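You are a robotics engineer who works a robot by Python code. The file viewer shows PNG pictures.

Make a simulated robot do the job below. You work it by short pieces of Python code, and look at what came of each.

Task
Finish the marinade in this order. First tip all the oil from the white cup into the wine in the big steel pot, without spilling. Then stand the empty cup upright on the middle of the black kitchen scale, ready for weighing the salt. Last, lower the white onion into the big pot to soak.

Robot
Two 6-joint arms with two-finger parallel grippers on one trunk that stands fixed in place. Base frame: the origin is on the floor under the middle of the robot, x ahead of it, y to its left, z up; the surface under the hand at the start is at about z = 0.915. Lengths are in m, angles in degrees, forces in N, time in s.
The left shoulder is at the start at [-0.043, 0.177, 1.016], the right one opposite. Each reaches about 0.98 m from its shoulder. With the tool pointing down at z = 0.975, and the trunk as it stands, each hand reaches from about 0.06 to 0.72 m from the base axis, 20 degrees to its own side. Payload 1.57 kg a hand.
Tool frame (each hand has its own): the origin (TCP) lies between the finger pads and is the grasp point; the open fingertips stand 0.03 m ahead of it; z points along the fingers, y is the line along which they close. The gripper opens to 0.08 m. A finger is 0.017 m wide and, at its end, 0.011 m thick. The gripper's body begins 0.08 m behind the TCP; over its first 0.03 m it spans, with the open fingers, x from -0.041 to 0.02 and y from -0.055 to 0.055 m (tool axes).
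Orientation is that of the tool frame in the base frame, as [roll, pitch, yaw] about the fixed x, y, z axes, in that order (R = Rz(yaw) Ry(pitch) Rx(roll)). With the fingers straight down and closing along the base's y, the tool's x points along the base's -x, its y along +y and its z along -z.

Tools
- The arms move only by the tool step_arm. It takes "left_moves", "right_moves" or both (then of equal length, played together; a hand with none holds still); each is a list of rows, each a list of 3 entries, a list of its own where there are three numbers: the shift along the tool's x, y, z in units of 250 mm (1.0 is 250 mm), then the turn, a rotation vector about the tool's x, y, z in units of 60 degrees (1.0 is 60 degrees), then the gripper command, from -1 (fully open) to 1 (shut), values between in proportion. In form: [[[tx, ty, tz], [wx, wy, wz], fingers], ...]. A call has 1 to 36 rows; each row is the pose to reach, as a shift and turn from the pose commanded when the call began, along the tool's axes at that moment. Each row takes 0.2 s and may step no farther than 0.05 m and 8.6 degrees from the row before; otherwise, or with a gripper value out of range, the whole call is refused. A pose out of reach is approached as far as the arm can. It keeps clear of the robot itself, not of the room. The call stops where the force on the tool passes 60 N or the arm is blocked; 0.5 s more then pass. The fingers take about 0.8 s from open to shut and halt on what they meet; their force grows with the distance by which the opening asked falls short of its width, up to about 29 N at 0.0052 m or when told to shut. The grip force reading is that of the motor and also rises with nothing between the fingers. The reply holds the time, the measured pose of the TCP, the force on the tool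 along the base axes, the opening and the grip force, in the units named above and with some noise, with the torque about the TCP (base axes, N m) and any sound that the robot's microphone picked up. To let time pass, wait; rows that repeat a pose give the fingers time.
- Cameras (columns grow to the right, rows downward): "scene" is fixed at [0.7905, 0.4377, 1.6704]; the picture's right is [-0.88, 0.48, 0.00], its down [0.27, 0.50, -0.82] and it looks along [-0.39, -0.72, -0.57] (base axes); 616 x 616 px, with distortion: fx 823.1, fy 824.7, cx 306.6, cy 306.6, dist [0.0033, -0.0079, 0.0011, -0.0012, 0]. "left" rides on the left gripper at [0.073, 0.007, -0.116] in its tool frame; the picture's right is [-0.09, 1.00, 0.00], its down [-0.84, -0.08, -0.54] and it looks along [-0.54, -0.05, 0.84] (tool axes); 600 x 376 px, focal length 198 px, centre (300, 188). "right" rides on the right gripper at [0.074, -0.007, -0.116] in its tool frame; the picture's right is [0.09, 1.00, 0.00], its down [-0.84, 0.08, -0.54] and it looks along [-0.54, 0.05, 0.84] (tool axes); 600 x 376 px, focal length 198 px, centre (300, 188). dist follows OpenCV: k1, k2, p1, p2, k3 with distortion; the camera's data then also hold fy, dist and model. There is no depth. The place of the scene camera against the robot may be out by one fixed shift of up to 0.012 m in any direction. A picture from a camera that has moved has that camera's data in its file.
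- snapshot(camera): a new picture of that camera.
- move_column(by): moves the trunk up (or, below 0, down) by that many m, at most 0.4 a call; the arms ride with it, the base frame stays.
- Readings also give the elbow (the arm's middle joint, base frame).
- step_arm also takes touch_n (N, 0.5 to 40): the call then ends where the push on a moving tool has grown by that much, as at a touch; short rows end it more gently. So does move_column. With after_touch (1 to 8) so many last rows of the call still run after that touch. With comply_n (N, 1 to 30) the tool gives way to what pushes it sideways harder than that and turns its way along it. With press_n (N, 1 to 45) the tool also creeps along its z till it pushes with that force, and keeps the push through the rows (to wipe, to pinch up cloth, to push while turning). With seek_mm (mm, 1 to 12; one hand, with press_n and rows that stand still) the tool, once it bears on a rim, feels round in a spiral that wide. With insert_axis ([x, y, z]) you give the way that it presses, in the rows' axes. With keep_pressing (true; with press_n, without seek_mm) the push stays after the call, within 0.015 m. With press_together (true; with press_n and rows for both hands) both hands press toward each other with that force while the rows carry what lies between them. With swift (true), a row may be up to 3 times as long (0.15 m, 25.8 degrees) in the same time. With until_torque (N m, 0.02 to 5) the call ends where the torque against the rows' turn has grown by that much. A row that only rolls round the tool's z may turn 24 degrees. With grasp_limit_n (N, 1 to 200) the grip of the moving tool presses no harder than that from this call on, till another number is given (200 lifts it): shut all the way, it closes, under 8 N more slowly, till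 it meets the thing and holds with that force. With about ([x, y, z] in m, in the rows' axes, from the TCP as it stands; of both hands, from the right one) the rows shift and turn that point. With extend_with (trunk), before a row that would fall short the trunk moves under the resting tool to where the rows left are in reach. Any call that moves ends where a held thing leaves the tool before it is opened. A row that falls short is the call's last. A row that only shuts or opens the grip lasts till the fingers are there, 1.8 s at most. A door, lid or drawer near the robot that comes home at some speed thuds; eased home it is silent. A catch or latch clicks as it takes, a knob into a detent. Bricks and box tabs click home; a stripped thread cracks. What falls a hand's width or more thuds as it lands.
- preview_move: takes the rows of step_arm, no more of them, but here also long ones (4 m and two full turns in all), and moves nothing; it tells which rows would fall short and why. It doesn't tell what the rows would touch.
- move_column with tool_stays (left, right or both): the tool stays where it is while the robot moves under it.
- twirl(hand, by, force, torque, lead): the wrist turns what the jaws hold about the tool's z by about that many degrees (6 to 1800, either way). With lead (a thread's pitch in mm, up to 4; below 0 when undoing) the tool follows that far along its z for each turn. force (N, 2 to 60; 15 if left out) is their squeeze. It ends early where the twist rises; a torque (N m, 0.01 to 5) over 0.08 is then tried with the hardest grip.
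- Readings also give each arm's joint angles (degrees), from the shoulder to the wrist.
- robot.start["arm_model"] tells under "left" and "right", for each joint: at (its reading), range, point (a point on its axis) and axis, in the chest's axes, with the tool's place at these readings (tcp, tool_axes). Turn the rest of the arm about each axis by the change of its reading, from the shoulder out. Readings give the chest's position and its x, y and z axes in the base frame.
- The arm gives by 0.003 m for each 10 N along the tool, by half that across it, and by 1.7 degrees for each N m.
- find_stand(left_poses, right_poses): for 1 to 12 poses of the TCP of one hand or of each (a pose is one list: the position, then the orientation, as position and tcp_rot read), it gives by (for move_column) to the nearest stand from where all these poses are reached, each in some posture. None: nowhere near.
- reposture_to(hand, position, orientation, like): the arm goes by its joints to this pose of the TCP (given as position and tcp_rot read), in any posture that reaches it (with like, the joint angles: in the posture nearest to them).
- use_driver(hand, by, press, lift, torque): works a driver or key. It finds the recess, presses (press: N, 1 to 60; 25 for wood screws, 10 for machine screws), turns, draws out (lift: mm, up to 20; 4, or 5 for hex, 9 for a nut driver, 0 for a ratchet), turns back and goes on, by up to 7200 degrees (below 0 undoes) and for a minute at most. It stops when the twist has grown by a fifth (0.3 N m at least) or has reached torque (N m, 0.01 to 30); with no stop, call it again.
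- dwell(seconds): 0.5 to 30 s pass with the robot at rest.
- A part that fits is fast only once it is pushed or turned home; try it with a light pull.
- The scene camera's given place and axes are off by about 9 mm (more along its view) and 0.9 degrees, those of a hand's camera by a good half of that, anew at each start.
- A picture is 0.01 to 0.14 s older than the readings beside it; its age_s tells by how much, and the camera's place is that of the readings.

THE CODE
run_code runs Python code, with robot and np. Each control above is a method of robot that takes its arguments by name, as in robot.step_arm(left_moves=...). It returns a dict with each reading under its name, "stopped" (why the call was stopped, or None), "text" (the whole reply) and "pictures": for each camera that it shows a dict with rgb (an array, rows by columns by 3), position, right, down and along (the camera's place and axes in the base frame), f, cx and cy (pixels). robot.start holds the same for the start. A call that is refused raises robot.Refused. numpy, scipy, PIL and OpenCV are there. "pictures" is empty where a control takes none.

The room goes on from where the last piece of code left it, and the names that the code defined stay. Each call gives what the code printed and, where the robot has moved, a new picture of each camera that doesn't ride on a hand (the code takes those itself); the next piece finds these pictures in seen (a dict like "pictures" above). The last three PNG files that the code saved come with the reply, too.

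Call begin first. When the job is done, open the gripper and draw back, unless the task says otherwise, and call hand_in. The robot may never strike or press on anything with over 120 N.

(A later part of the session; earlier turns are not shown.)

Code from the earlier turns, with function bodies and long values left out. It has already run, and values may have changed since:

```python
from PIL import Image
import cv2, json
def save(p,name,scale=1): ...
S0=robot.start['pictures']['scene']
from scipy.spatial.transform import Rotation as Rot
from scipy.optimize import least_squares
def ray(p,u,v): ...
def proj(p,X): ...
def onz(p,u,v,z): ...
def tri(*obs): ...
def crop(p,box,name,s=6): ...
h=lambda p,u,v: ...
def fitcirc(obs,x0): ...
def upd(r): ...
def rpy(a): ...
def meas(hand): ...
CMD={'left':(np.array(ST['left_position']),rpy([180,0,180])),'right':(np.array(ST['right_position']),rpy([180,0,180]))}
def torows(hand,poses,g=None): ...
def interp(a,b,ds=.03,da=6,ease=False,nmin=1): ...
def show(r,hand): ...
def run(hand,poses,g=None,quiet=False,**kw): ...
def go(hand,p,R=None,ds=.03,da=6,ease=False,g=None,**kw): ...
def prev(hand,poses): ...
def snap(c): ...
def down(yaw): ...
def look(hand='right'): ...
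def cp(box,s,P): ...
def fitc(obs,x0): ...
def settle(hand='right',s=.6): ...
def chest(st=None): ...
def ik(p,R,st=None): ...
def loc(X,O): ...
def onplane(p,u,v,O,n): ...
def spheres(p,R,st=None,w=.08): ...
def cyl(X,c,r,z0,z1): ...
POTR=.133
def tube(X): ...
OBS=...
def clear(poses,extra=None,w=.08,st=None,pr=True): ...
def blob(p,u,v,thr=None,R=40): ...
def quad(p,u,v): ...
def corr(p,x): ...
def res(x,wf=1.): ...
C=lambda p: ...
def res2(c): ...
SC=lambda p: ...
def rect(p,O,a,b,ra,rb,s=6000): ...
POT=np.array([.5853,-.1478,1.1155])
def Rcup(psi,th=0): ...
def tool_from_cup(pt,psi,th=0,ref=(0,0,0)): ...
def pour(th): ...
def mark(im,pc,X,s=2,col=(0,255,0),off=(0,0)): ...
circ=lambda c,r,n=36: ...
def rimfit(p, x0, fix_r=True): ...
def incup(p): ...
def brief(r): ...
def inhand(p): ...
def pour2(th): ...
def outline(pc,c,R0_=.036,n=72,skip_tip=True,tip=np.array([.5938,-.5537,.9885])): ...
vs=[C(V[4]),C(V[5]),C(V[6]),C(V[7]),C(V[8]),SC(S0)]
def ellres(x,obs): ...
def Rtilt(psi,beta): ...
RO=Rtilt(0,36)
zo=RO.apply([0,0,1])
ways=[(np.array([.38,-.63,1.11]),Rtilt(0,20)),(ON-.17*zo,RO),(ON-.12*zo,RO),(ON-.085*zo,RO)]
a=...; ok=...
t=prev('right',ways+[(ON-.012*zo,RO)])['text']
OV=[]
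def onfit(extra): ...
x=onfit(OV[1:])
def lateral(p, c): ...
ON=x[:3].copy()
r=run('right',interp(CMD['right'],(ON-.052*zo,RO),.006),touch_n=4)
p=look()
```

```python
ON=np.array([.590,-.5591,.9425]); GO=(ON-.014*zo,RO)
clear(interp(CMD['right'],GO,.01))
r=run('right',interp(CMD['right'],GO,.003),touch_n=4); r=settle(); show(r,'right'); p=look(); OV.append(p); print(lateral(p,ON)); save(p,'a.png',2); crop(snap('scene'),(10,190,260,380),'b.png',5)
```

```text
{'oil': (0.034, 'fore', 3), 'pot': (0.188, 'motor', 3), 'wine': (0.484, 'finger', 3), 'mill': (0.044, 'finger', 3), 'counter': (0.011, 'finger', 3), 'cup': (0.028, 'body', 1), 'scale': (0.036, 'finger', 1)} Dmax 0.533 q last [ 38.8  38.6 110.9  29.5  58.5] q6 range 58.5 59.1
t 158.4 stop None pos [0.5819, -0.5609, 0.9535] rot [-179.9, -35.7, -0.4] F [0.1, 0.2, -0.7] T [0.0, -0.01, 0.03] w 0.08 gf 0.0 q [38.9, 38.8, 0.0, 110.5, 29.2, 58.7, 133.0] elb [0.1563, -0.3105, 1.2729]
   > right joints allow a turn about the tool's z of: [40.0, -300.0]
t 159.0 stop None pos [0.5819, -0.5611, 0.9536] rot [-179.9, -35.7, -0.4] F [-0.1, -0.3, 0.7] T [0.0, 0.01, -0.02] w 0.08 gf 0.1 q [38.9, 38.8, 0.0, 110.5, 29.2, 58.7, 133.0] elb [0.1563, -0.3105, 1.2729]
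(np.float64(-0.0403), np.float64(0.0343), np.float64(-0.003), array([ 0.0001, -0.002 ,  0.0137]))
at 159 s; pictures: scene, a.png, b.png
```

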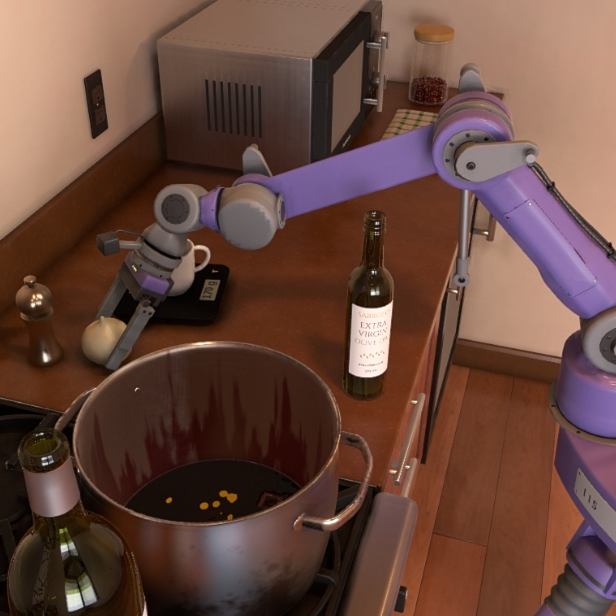

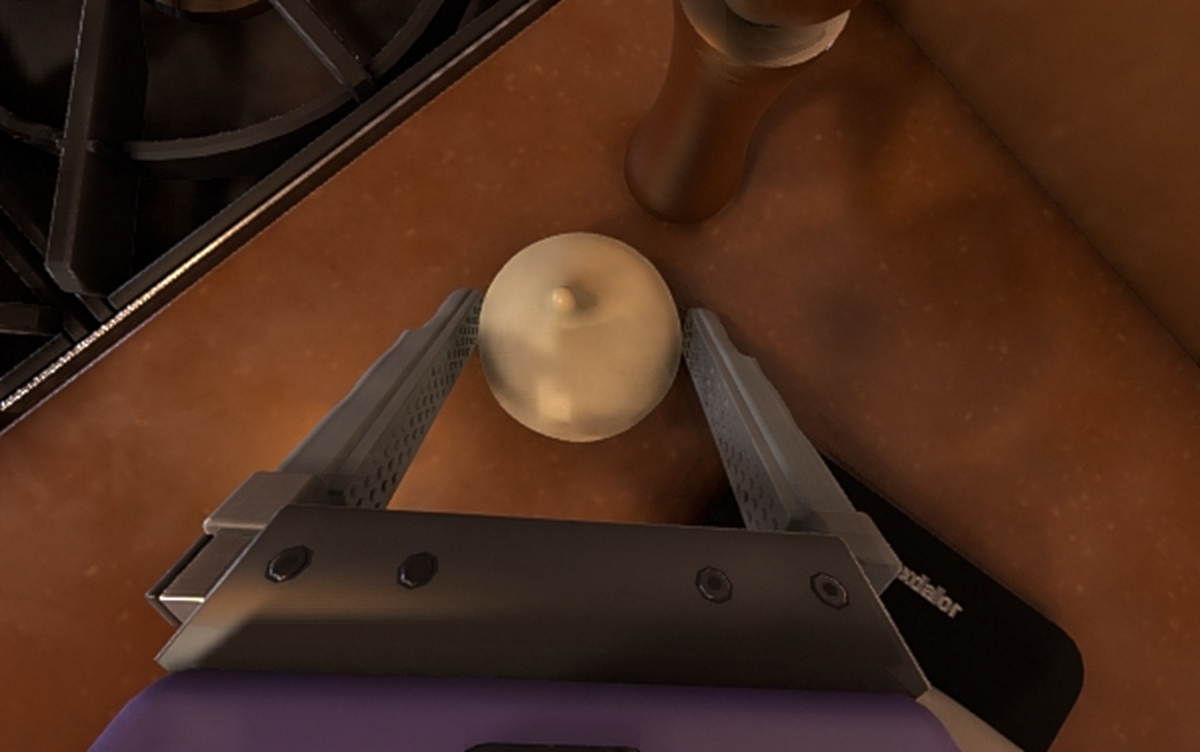

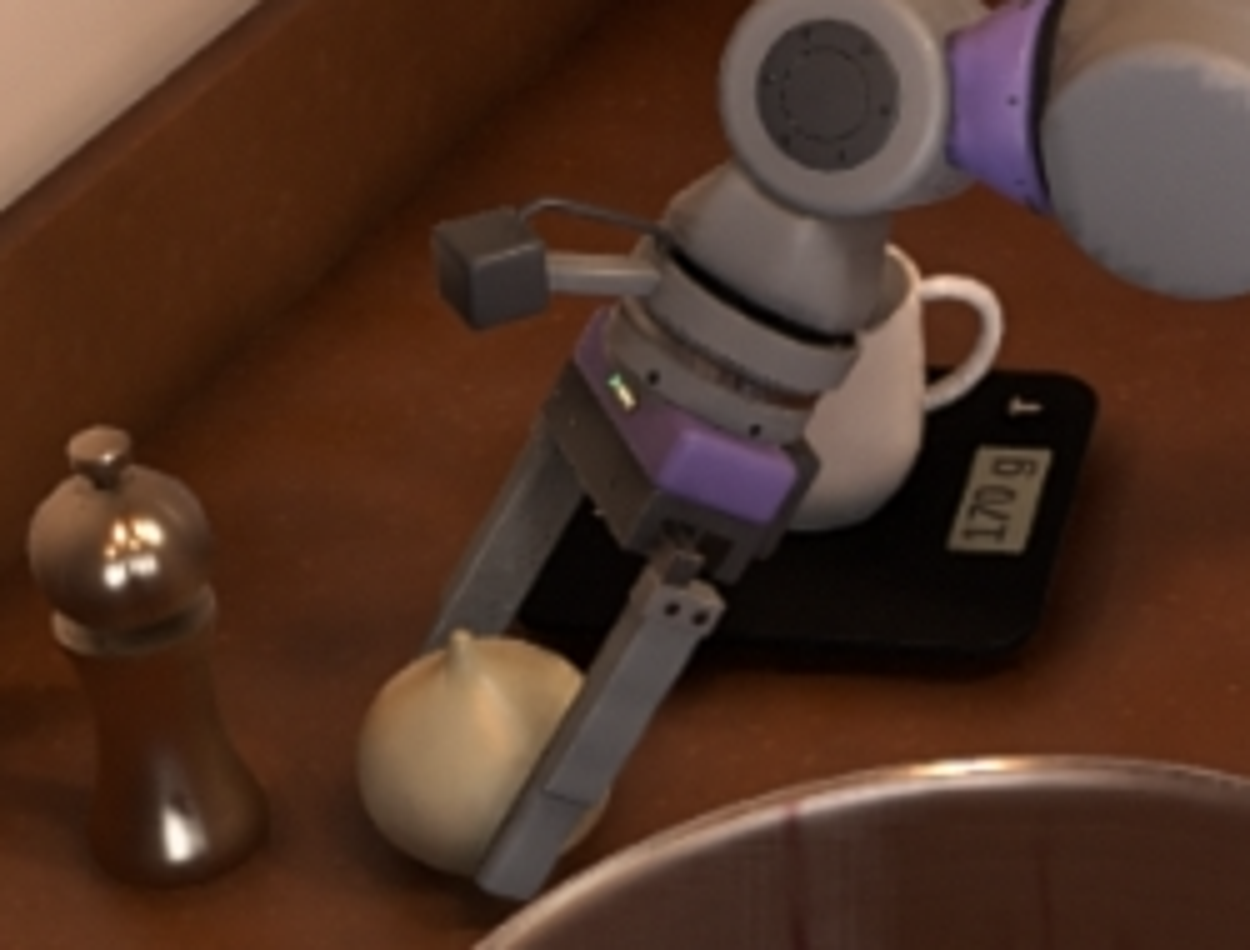

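```python
go('right',CMD['right'][0]+[0,.0012,0],quiet=True)
gs=[-.9,-.8,-.7,-.5,0,1,1]
r=run('right',[CMD['right']]*len(gs),g=gs); r=settle(s=1); brief(r); pa=look()
if r['right_gripper_width']>.066:
    for i in range(4):
        r=go('right',CMD['right'][0]+[0,0,.003],ds=.0015,quiet=True); brief(r)
        if r['right_gripper_force']<20: break
r=settle(s=2); brief(r); print(r['right_mean force']); pc_=look()
Image.fromarray(cv2.resize(np.hstack([pa['rgb'][60:280,180:420],pc_['rgb'][60:280,180:420]]),None,fx=2.6,fy=2.6,interpolation=cv2.INTER_CUBIC)).save('a.png')
crop(snap('scene'),(10,190,260,380),'b.png',5)
```

```text
t 161.2 stop None pos [0.5817, -0.5599, 0.9536] rot [-179.9, -35.7, -0.4] F [-0.1, -0.1, -0.2] T [-0.02, 0.01, 0.02] w 0.0714 gf 28.8 q [38.8, 38.7, 0.0, 110.5, 29.2, 58.6, 133.2] elb [0.1579, -0.3115, 1.2748]
   > right joints allow a turn about the tool's z of: [40.0, -300.0]
162.2 [0.5817, -0.5599, 0.9536] 0.0714 29.0 [0.3, 0.1, 0.6] [-0.01, 0.03, 0.01] None
163.1 [0.5828, -0.5594, 0.9562] 0.0714 28.6 [0.1, 0.6, -2.0] [-0.01, 0.01, 0.0] None
164.0 [0.5828, -0.5604, 0.9598] 0.0714 28.7 [-0.3, 0.4, -1.3] [0.02, 0.03, 0.03] None
164.9 [0.5814, -0.5594, 0.9633] 0.0714 28.6 [-0.2, -0.6, -1.4] [-0.01, 0.03, -0.01] None
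166.0 [0.5818, -0.5599, 0.9665] 0.0714 28.2 [-0.6, 0.5, -1.1] [0.0, -0.02, 0.03] None
168.0 [0.5819, -0.56, 0.9663] 0.0714 28.9 [1.0, -0.3, -2.1] [0.01, 0.01, -0.02] None
[0.13, -0.01, -1.64]
at 168 s; pictures: scene, a.png, b.png
```

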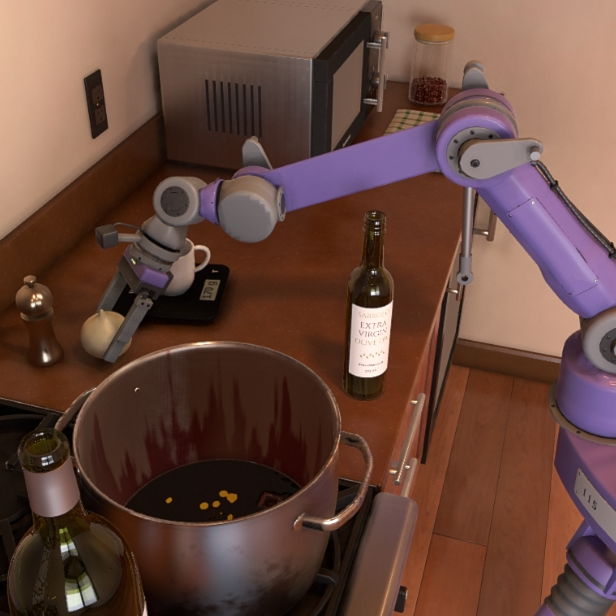

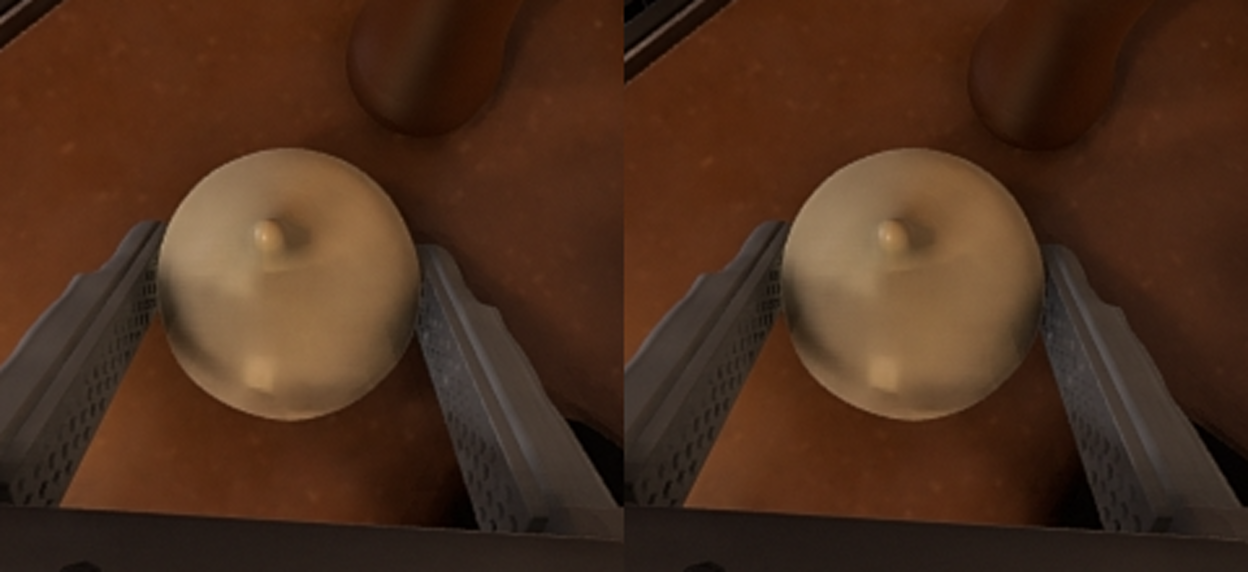

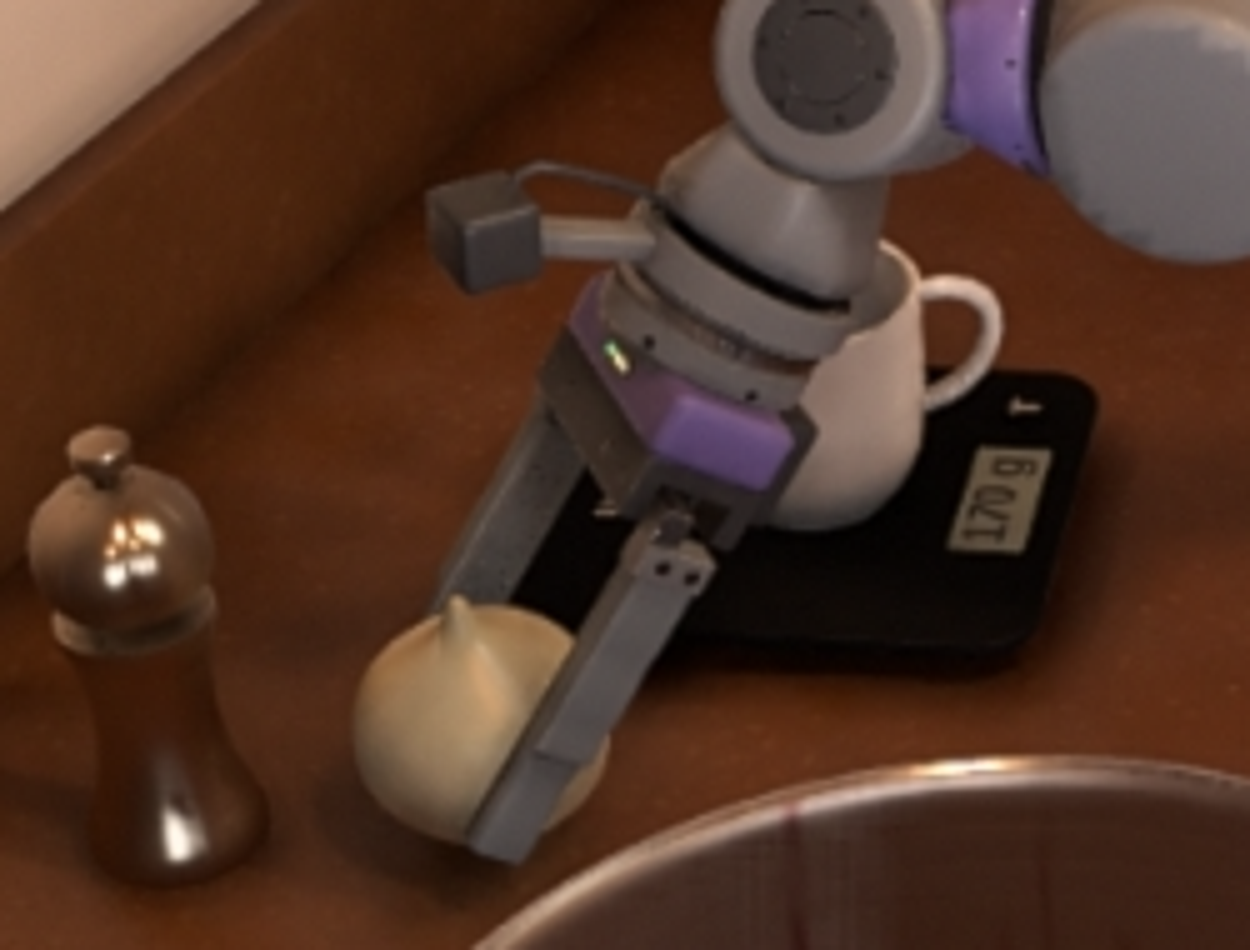

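```python
onS=[(np.array([0,0,.014]),.038,'onion'),(np.array([.085,-.007,-.135]),.024,'cam2')]
def tube(X):
    a=abs(np.hypot(X[0]-POT[0],X[1]-POT[1])-(POTR-.003))-.003; b=X[2]-POT[2]
    return np.hypot(max(a,0),max(b,0))
OBS['pot']=tube
sv=OBS.copy(); OBS.clear(); OBS.update({k:sv[k] for k in('pot','oil')})
resu=[]
for psi_ in (30,60,90,120,150,180):
  for beta in (0,8,15):
    R=Rtilt(psi_,beta); z=R.apply([0,0,1])
    for dx in (-.02,0,.02,.04):
      for dy in (-.03,0,.03):
        c=np.array([POT[0]+dx,POT[1]+dy,.948])
        b,D=clear([(c-.014*z+[0,0,dz],R) for dz in(0,.05,.1)],onS,pr=False)
        resu.append((b['pot'][0],b['pot'][1],psi_,beta,dx,dy,round(D,3),b['oil'][0]))
OBS.clear(); OBS.update(sv)
resu.sort(reverse=True)
for x_ in resu[:20]: print(x_)
```

```text
(0.038, 'motor', 180, 15, -0.02, 0, np.float64(0.619), 0.083)
(0.038, 'motor', 180, 8, 0, 0, np.float64(0.615), 0.087)
(0.034, 'body', 180, 8, 0.02, 0, np.float64(0.633), 0.078)
(0.033, 'motor', 180, 0, 0.02, 0, np.float64(0.604), 0.094)
(0.033, 'motor', 150, 8, 0, 0, np.float64(0.61), 0.086)
(0.033, 'motor', 150, 0, 0.02, 0, np.float64(0.604), 0.094)
(0.031, 'wrist', 180, 15, 0, 0, np.float64(0.638), 0.073)
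(0.031, 'wrist', 150, 15, 0, 0, np.float64(0.63), 0.069)
(0.031, 'body', 150, 15, 0, 0.03, np.float64(0.63), 0.077)
(0.03, 'body', 180, 0, 0.04, 0, np.float64(0.622), 0.084)
(0.03, 'body', 150, 8, 0.02, 0, np.float64(0.628), 0.076)
(0.03, 'body', 120, 8, 0.02, 0, np.float64(0.617), 0.079)
(0.029, 'motor', 180, 15, -0.02, 0.03, np.float64(0.621), 0.09)
(0.029, 'motor', 120, 0, 0.02, -0.03, np.float64(0.604), 0.089)
(0.029, 'body', 180, 15, -0.02, -0.03, np.float64(0.619), 0.075)
(0.028, 'motor', 120, 15, 0, 0.03, np.float64(0.61), 0.083)
(0.027, 'motor', 150, 15, -0.02, 0, np.float64(0.612), 0.08)
(0.027, 'cam2', 150, 15, -0.02, 0.03, np.float64(0.612), 0.086)
(0.027, 'cam2', 120, 0, 0.02, 0, np.float64(0.604), 0.094)
(0.026, 'motor', 120, 8, 0, 0, np.float64(0.599), 0.091)
at 168 s; pictures: none, as the robot has not moved
```

```python
RP=Rtilt(160,0); PC=np.array([POT[0]+.02,POT[1]])
ways=[(ON-.06*zo+[0,0,.012],RO),(ON-.17*zo+[0,0,.01],RO),(np.array([.43,-.49,1.20]),Rtilt(30,20)),(np.array([.48,-.30,1.215]),Rtilt(110,3)),(np.array([.54,-.16,1.20]),RP),(np.r_[PC,1.11],RP)]
a=CMD['right']; ok=True
for b in ways:
    bb,D=clear(interp(a,b,.015),onS); a=b; ok&=min(v[0] for k,v in bb.items() if k!='counter')>.024 and D<.645
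clear(interp(a,(np.r_[PC,.96],RP),.015),onS)
t=prev('right',ways+[(np.r_[PC,.955],RP)])['text']
assert ok and 'every row' in t
for b in ways:
    r=run('right',interp(CMD['right'],b,.022,6,ease=True),quiet=True); brief(r)
    if r['short'] or r['right_gripper_force']<20: break
r=settle(s=1); show(r,'right'); print(r['right_mean force']); p=look(); save(p,'a.png',2)
```

```text
{'oil': (0.04, 'fore', 0), 'pot': (0.195, 'motor', 0), 'wine': (0.485, 'finger', 0), 'mill': (0.035, 'onion', 0), 'counter': (0.011, 'onion', 0), 'cup': (0.034, 'body', 0), 'scale': (0.036, 'onion', 1)} Dmax 0.532 q last [ 40.8  31.9 106.5  30.5  59.5] q6 range 58.8 59.5
{'oil': (0.06, 'fore', 0), 'pot': (0.217, 'motor', 0), 'wine': (0.495, 'finger', 0), 'mill': (0.061, 'onion', 0), 'counter': (0.05, 'onion', 0), 'cup': (0.054, 'body', 0), 'scale': (0.045, 'onion', 0)} Dmax 0.523 q last [46.  20.  97.5 33.  62.2] q6 range 59.8 62.2
{'oil': (0.1, 'motor', 0), 'pot': (0.208, 'finger', 6), 'wine': (0.501, 'onion', 9), 'mill': (0.126, 'onion', 0), 'counter': (0.136, 'onion', 0), 'cup': (0.078, 'finger', 0), 'scale': (0.119, 'onion', 0)} Dmax 0.581 q last [44.3 16.7 73.4 23.8 80.7] q6 range 64.3 80.7
{'oil': (0.114, 'finger', 8), 'pot': (0.062, 'onion', 13), 'wine': (0.311, 'finger', 13), 'mill': (0.224, 'finger', 0), 'counter': (0.235, 'onion', 0), 'cup': (0.198, 'onion', 0), 'scale': (0.231, 'onion', 0)} Dmax 0.605 q last [15.8 17.9 65.1  4.1 85.9] q6 range 81.3 85.9
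{'oil': (0.137, 'finger', 0), 'pot': (0.041, 'onion', 4), 'wine': (0.174, 'finger', 10), 'mill': (0.327, 'onion', 0), 'counter': (0.233, 'onion', 10), 'cup': (0.354, 'onion', 0), 'scale': (0.346, 'onion', 0)} Dmax 0.625 q last [-1.8 25.7 63.4 -0.2 83.9] q6 range 83.9 85.8
{'oil': (0.098, 'rod', 7), 'pot': (0.061, 'finger', 2), 'wine': (0.098, 'body', 7), 'mill': (0.379, 'finger', 7), 'counter': (0.143, 'onion', 7), 'cup': (0.451, 'finger', 4), 'scale': (0.409, 'rod', 7)} Dmax 0.627 q last [-2.7 36.4 73.  -0.3 83.9] q6 range 83.9 83.9
{'oil': (0.094, 'rod', 10), 'pot': (0.031, 'motor', 10), 'wine': (0.098, 'body', 10), 'mill': (0.36, 'body', 9), 'counter': (-0.007, 'onion', 10), 'cup': (0.438, 'motor', 10), 'scale': (0.382, 'finger', 9)} Dmax 0.62 q last [-2.7 37.8 99.4 -0.3 83.9] q6 range 83.9 83.9
every row is in reach
169.0 [0.5551, -0.5607, 1.0028] 0.0714 29.0 [0.3, 0.0, -1.4] [0.0, 0.0, -0.02] None
170.9 [0.4902, -0.5608, 1.0922] 0.0714 29.0 [0.6, 0.8, -1.9] [0.0, 0.05, 0.05] None
173.5 [0.4308, -0.4924, 1.2011] 0.0714 29.1 [0.6, -0.1, -0.9] [0.02, -0.01, -0.02] None
178.3 [0.4829, -0.3026, 1.2158] 0.0714 28.4 [-0.2, 0.9, -1.1] [-0.03, 0.03, -0.02] None
181.5 [0.5442, -0.1617, 1.2017] 0.0714 28.8 [0.0, -0.8, -1.0] [0.02, 0.0, -0.02] None
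183.6 [0.6079, -0.1505, 1.1108] 0.0714 28.5 [0.1, -0.2, -1.3] [-0.01, -0.02, -0.02] None
t 184.6 stop None pos [0.6077, -0.1506, 1.111] rot [179.7, -0.5, 159.7] F [-0.5, 1.2, -1.2] T [-0.02, 0.0, 0.0] w 0.0714 gf 28.6 q [-2.3, 37.6, 0.0, 71.7, 0.2, 84.2, 22.6] elb [0.1997, -0.1685, 1.2736]
[0.06, -0.03, -1.4]
at 185 s; pictures: scene, a.png
```

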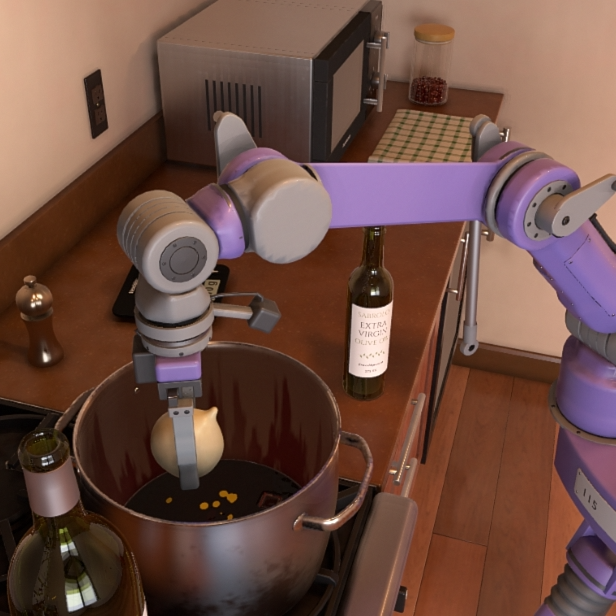

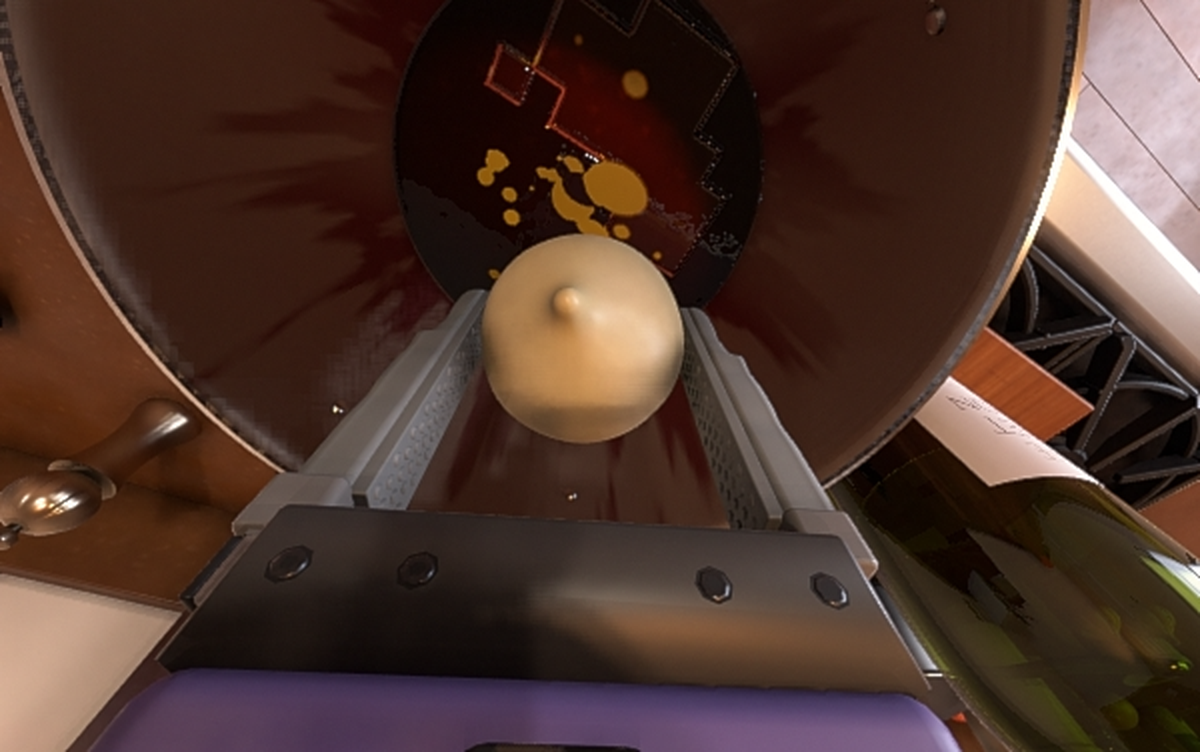

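```python
r=run('right',interp(CMD['right'],(np.r_[PC[0]-.002,PC[1]+.001,.995],RP),.005),touch_n=5); r=settle(s=1); brief(r); print(r['right_mean force'])
p=look(); save(p,'a.png',2); crop(snap('scene'),(50,220,420,590),'b.png',3)
wv2=None
```

```text
t 189.7 stop None pos [0.6059, -0.1488, 0.9975] rot [179.7, -0.5, 159.7] F [-0.2, 0.1, -1.8] T [-0.01, -0.05, -0.04] w 0.0714 gf 28.2 q [-2.4, 36.4, 0.0, 93.5, 0.2, 84.1, 22.7] elb [0.194, -0.1677, 1.278]
   > right joints allow a turn about the tool's z of: [150.0, -190.0]
190.7 [0.606, -0.1488, 0.9977] 0.0714 29.0 [-0.8, 0.4, -1.2] [0.0, 0.02, 0.02] None
[-0.14, -0.11, -1.54]
at 191 s; pictures: scene, a.png, b.png
```

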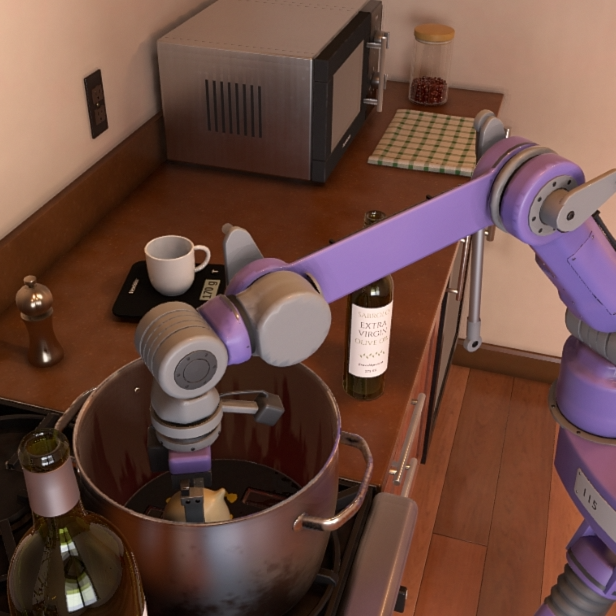

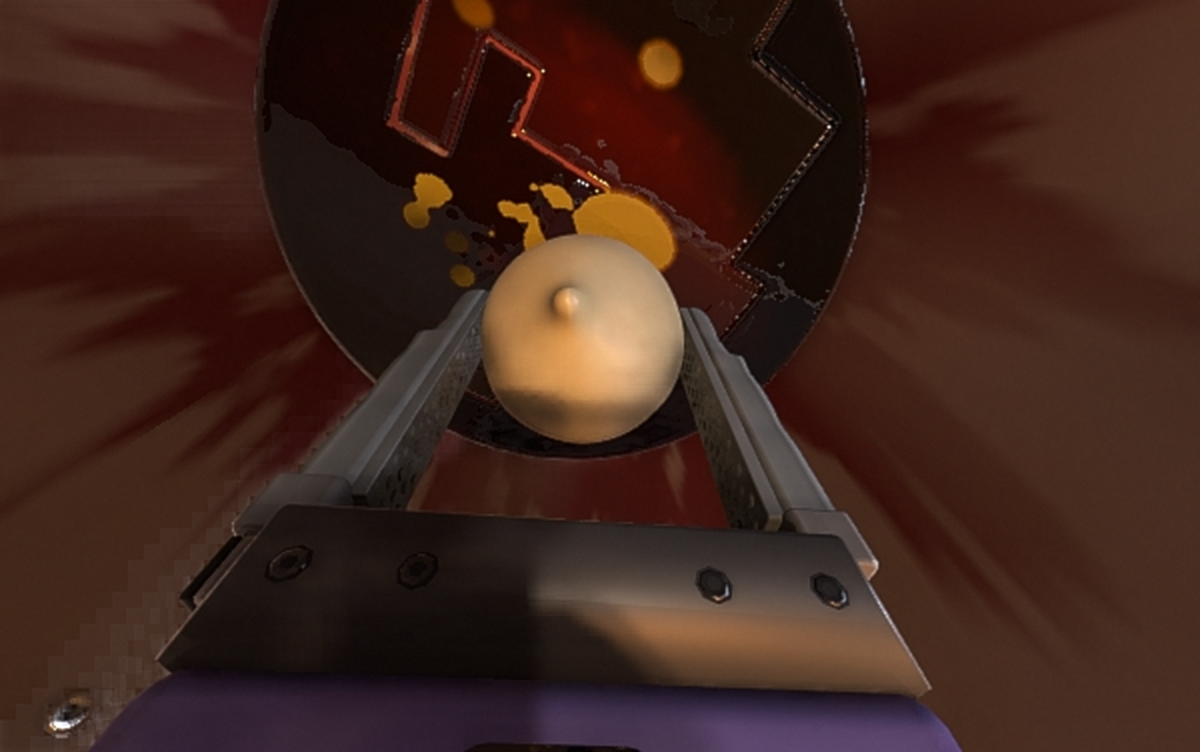

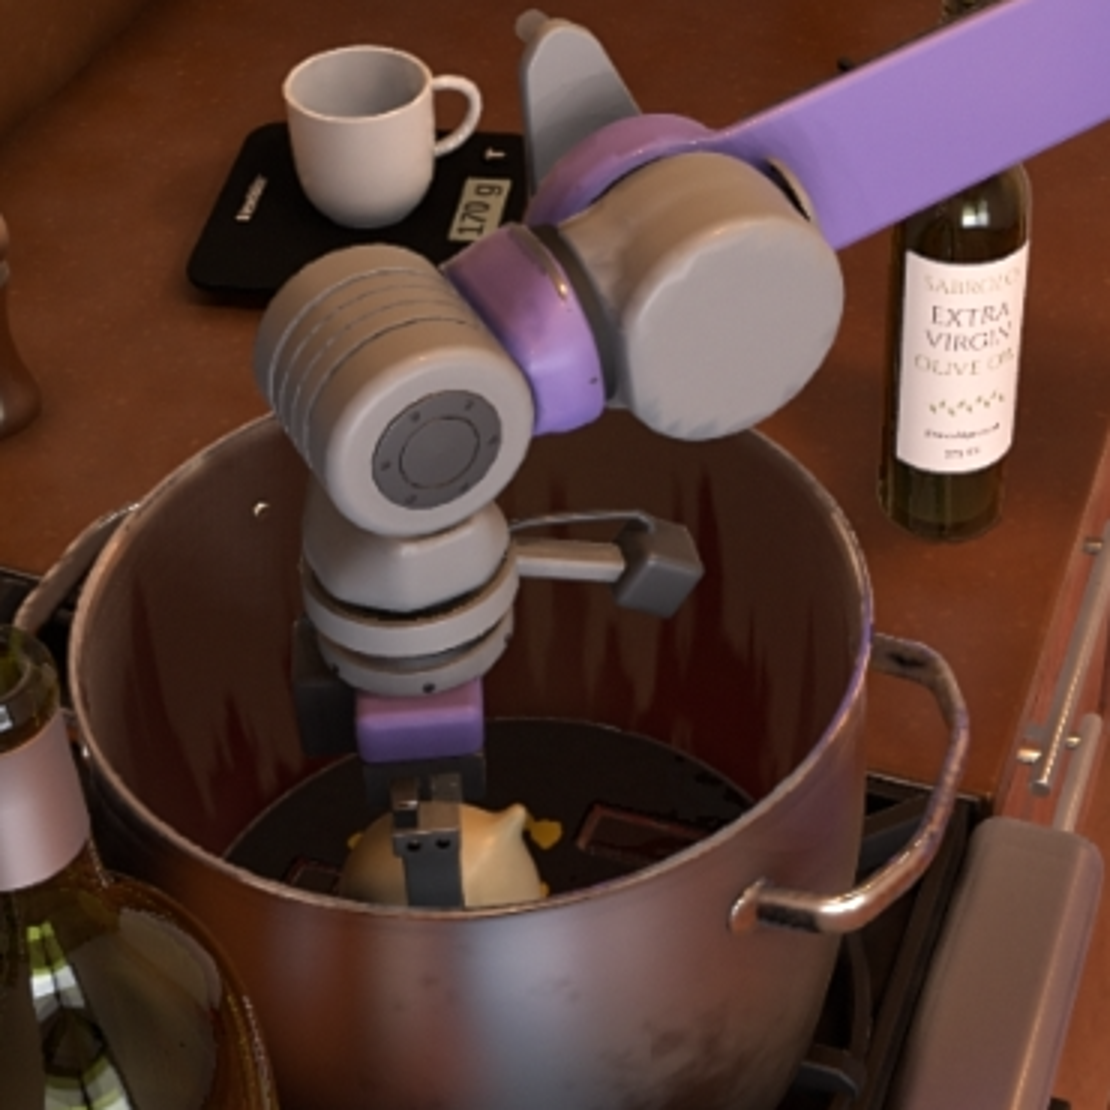

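```python
p0=CMD['right'][0].copy()
r=run('right',interp(CMD['right'],(np.r_[p0[:2],.953],RP),.0015),touch_n=3); r=settle(s=1.5); brief(r); print(r['right_mean force'])
p=look(); save(p,'a.png',2); crop(snap('scene'),(50,220,420,590),'b.png',3)
```

```text
!! short 0.0274 0.5
t 193.9 stop stopped in row 13 (right hand): the force on the tool changed by as much as was asked; the commanded pose now lies on the row's line, as far along as the tool got pos [0.6067, -0.1496, 0.98] rot [179.7, -0.2, 159.7] F [0.1, 0.0, -0.1] T [-0.01, -0.03, -0.01] w 0.0714 gf 28.8 q [-2.4, 37.2, 0.0, 96.0, 0.2, 84.1, 22.7] elb [0.1987, -0.1679, 1.2769]
   > right joints allow a turn about the tool's z of: [150.0, -190.0]
   > stopped in row 13 (right hand): the force on the tool changed by as much as was asked; the commanded pose now lies on the row's line, as far along as the tool got
195.4 [0.6067, -0.1496, 0.98] 0.0714 28.4 [0.3, 0.1, -0.1] [0.04, 0.0, -0.02] None
[0.13, -0.03, 0.45]
at 196 s; pictures: scene, a.png, b.png
```

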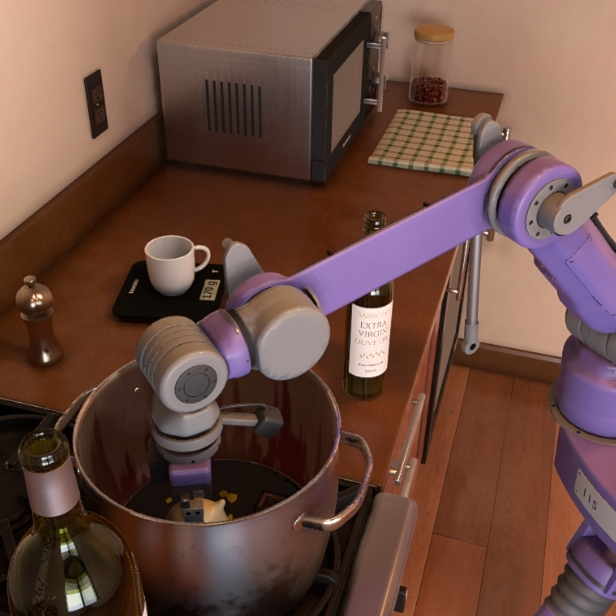

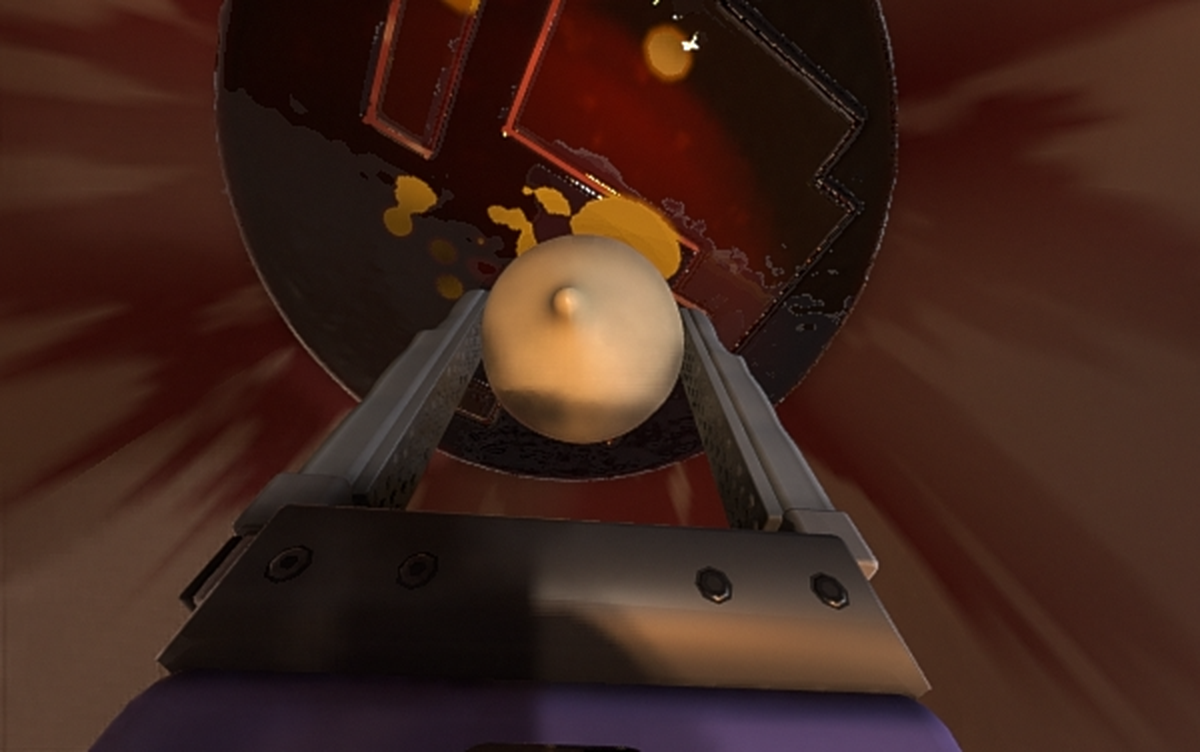

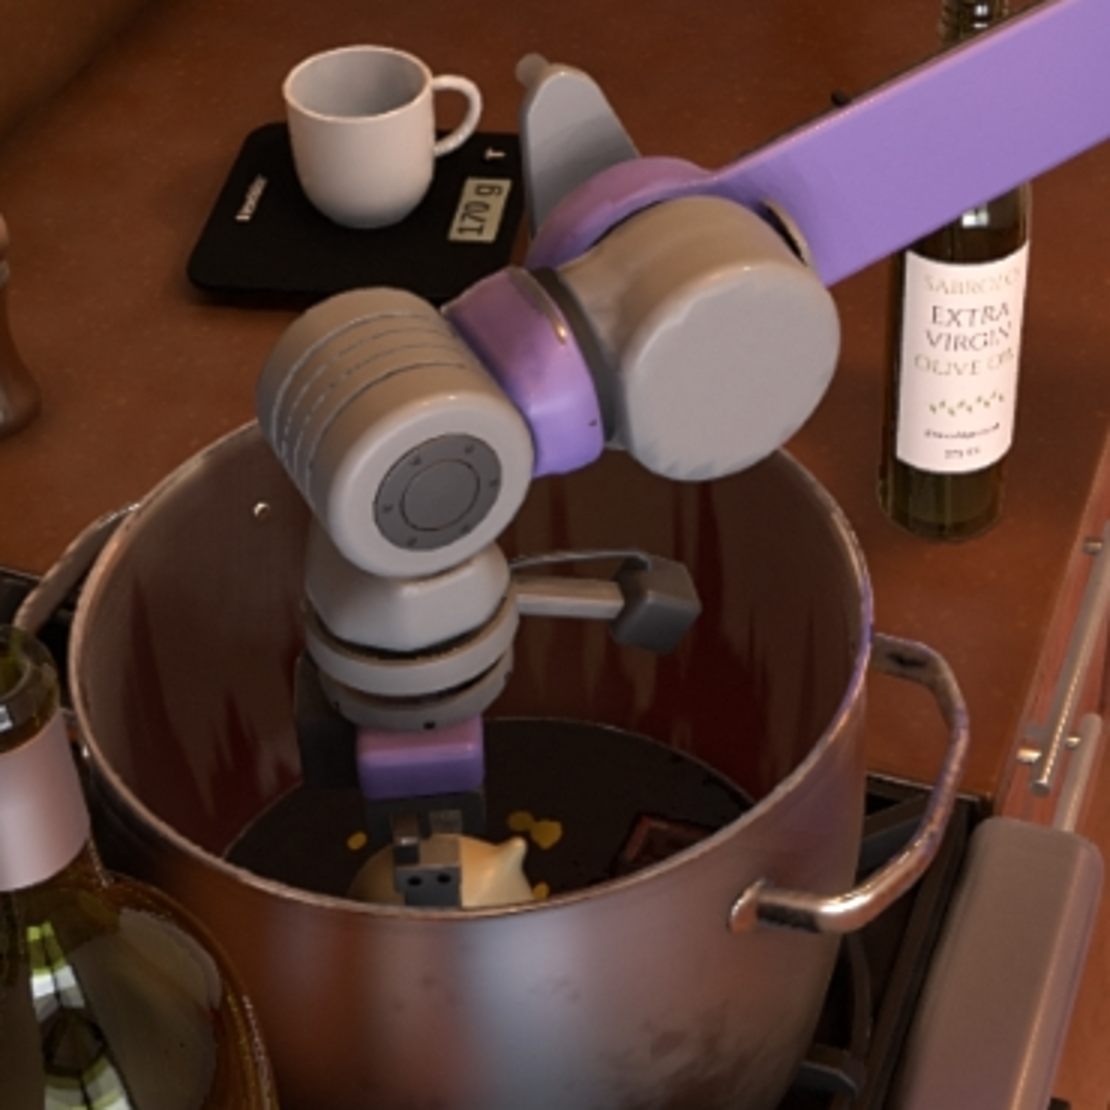

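```python
gs=[-.7,-.8,-.9,-1,-1,-1]
r=run('right',[CMD['right']]*len(gs),g=gs); r=settle(s=1.5); brief(r); pa=look()
p0=CMD['right'][0].copy()
r=run('right',interp(CMD['right'],(p0+[0,0,.05],CMD['right'][1]),.004),touch_n=4); brief(r)
if not r['short']:
    r=go('right',[PC[0],PC[1],1.10],ds=.012,ease=True); settle(s=2)
p=look(); save(pa,'b.png',2); save(p,'a.png',2)
```

```text
t 201.1 stop None pos [0.606, -0.1478, 0.9793] rot [179.7, -0.3, 159.8] F [-0.9, 1.3, -0.4] T [0.0, 0.03, 0.03] w 0.08 gf 0.0 q [-2.4, 37.1, 0.0, 96.0, 0.2, 84.1, 22.7] elb [0.2001, -0.1704, 1.2788]
   > right joints allow a turn about the tool's z of: [150.0, -190.0]
202.7 [0.606, -0.1479, 0.9793] 0.08 0.1 [-1.4, 0.1, -0.3] [0.02, 0.03, 0.0] None
t 205.7 stop None pos [0.6066, -0.1492, 1.0307] rot [179.7, -0.3, 159.7] F [-0.7, 0.2, -1.0] T [-0.02, -0.02, 0.04] w 0.08 gf 0.0 q [-2.4, 35.8, 0.0, 87.9, 0.2, 84.2, 22.7] elb [0.1911, -0.1677, 1.2827]
   > right joints allow a turn about the tool's z of: [150.0, -190.0]
205.7 [0.6066, -0.1492, 1.0307] 0.08 0.0 [-0.7, 0.2, -1.0] [-0.02, -0.02, 0.04] None
t 208.0 stop None pos [0.6047, -0.1462, 1.0997] rot [179.7, -0.3, 159.7] F [-0.1, -0.3, 0.1] T [-0.02, -0.03, 0.02] w 0.08 gf 0.0 q [-2.6, 36.1, 0.0, 75.0, 0.2, 84.1, 22.9] elb [0.1939, -0.1684, 1.2822]
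   > right joints allow a turn about the tool's z of: [150.0, -190.0]
at 210 s; pictures: scene, b.png, a.png
```

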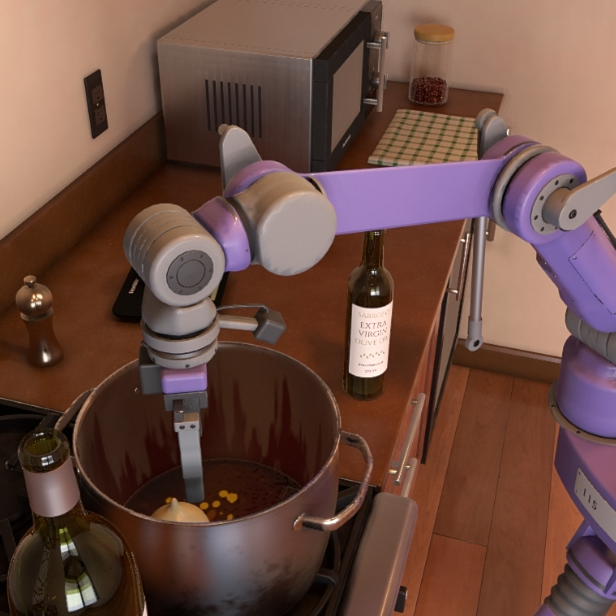

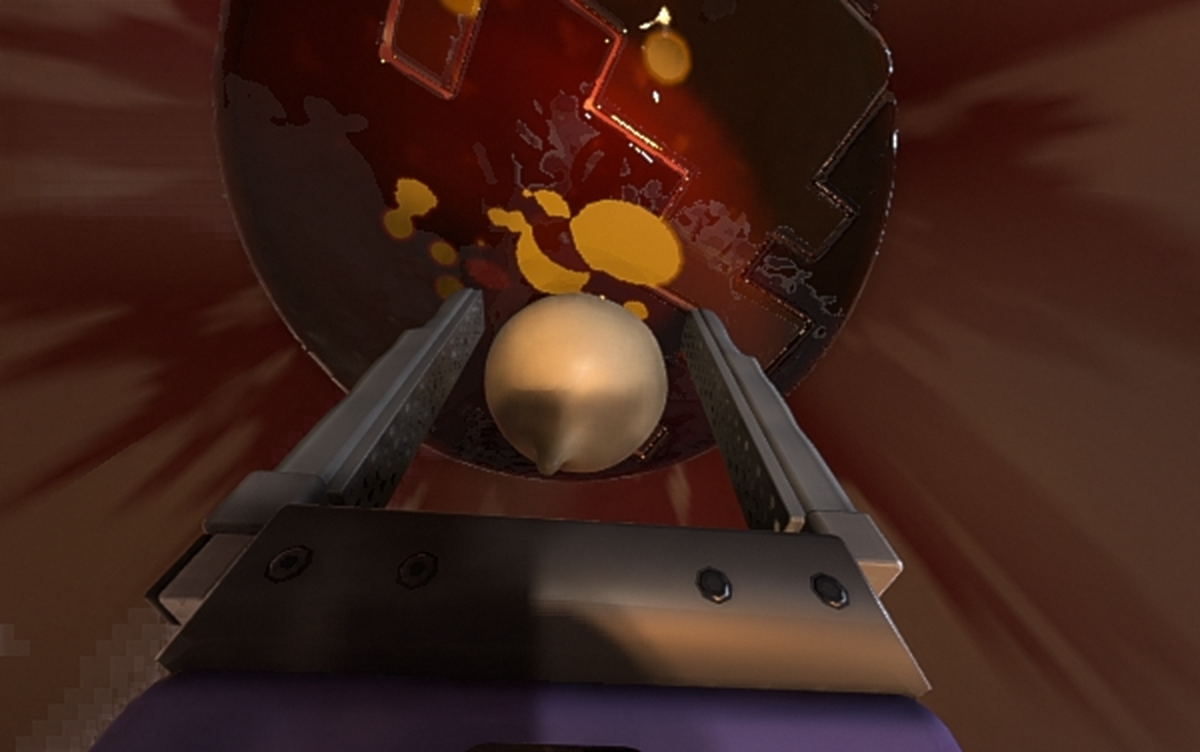

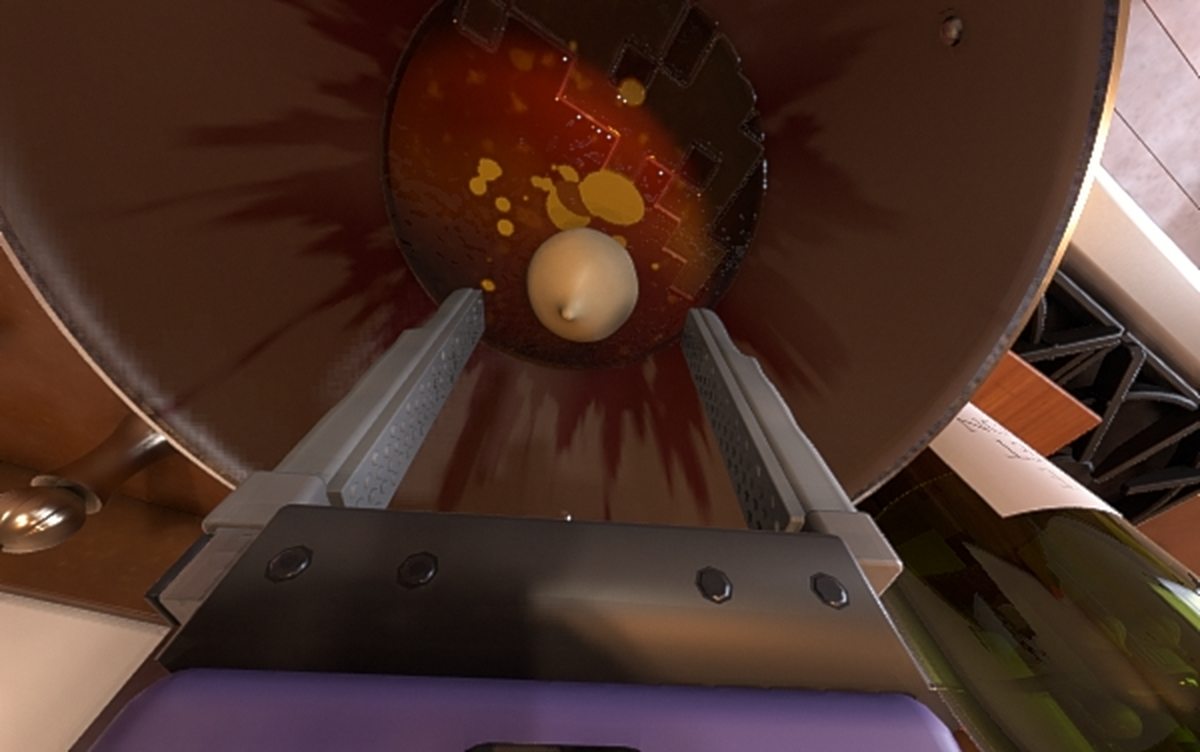

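```python
ways=[(np.array([.54,-.155,1.20]),RP),(np.array([.44,-.16,1.28]),RP),(np.array([.30,-.20,1.36]),down(0))]
a=CMD['right']; ok=True
for b in ways:
    bb,D=clear(interp(a,b,.02)); a=b; ok&=min(v[0] for v in bb.values())>.03 and D<.645
t=prev('right',ways)['text']; assert ok and 'every row' in t
for i,b in enumerate(ways):
    r=run('right',interp(CMD['right'],b,.025,6,ease=True),quiet=True); brief(r)
    if r['short']: break
    if i==1: settle(); pm=look()
settle(s=3); p=look(); SF=snap('scene')
save(pm,'a.png',2); save(p,'b.png',2)
d=np.abs(cv2.GaussianBlur(SF['rgb'],(0,0),1).astype(int)-cv2.GaussianBlur(S0['rgb'],(0,0),1)).clip(0,63).astype(np.uint8)*4
Image.fromarray(np.hstack([SF['rgb'],d])).save('c.png')
```

```text
{'oil': (0.106, 'rod', 0), 'pot': (0.062, 'finger', 3), 'wine': (0.107, 'body', 0), 'mill': (0.381, 'finger', 0), 'counter': (0.169, 'finger', 0), 'cup': (0.451, 'finger', 1), 'scale': (0.41, 'finger', 0)} Dmax 0.625 q last [-2.3 25.7 63.4 -0.2 83.9] q6 range 83.9 84.0
{'oil': (0.149, 'rod', 0), 'pot': (0.072, 'finger', 0), 'wine': (0.184, 'finger', 0), 'mill': (0.415, 'finger', 0), 'counter': (0.264, 'finger', 0), 'cup': (0.459, 'finger', 0), 'scale': (0.438, 'finger', 0)} Dmax 0.622 q last [-2.2 11.1 54.7 -0.2 83.9] q6 range 83.9 83.9
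{'oil': (0.139, 'finger', 5), 'pot': (0.142, 'finger', 0), 'wine': (0.289, 'finger', 0), 'mill': (0.48, 'finger', 0), 'counter': (0.342, 'finger', 0), 'cup': (0.484, 'finger', 0), 'scale': (0.477, 'finger', 0)} Dmax 0.611 q last [ 4.9 -4.4 40.   0.5 84. ] q6 range 83.9 84.0
every row is in reach
215.6 [0.54, -0.1542, 1.2014] 0.08 0.1 [0.5, 0.2, -0.3] [-0.01, 0.02, 0.0] None
217.7 [0.4398, -0.1578, 1.2814] 0.08 0.1 [0.1, -1.4, -0.4] [0.01, -0.03, 0.0] None
221.0 [0.2998, -0.1981, 1.3595] 0.08 0.2 [-0.1, 0.4, -1.0] [0.01, 0.0, -0.02] None
at 224 s; pictures: scene, a.png, b.png, c.png
```

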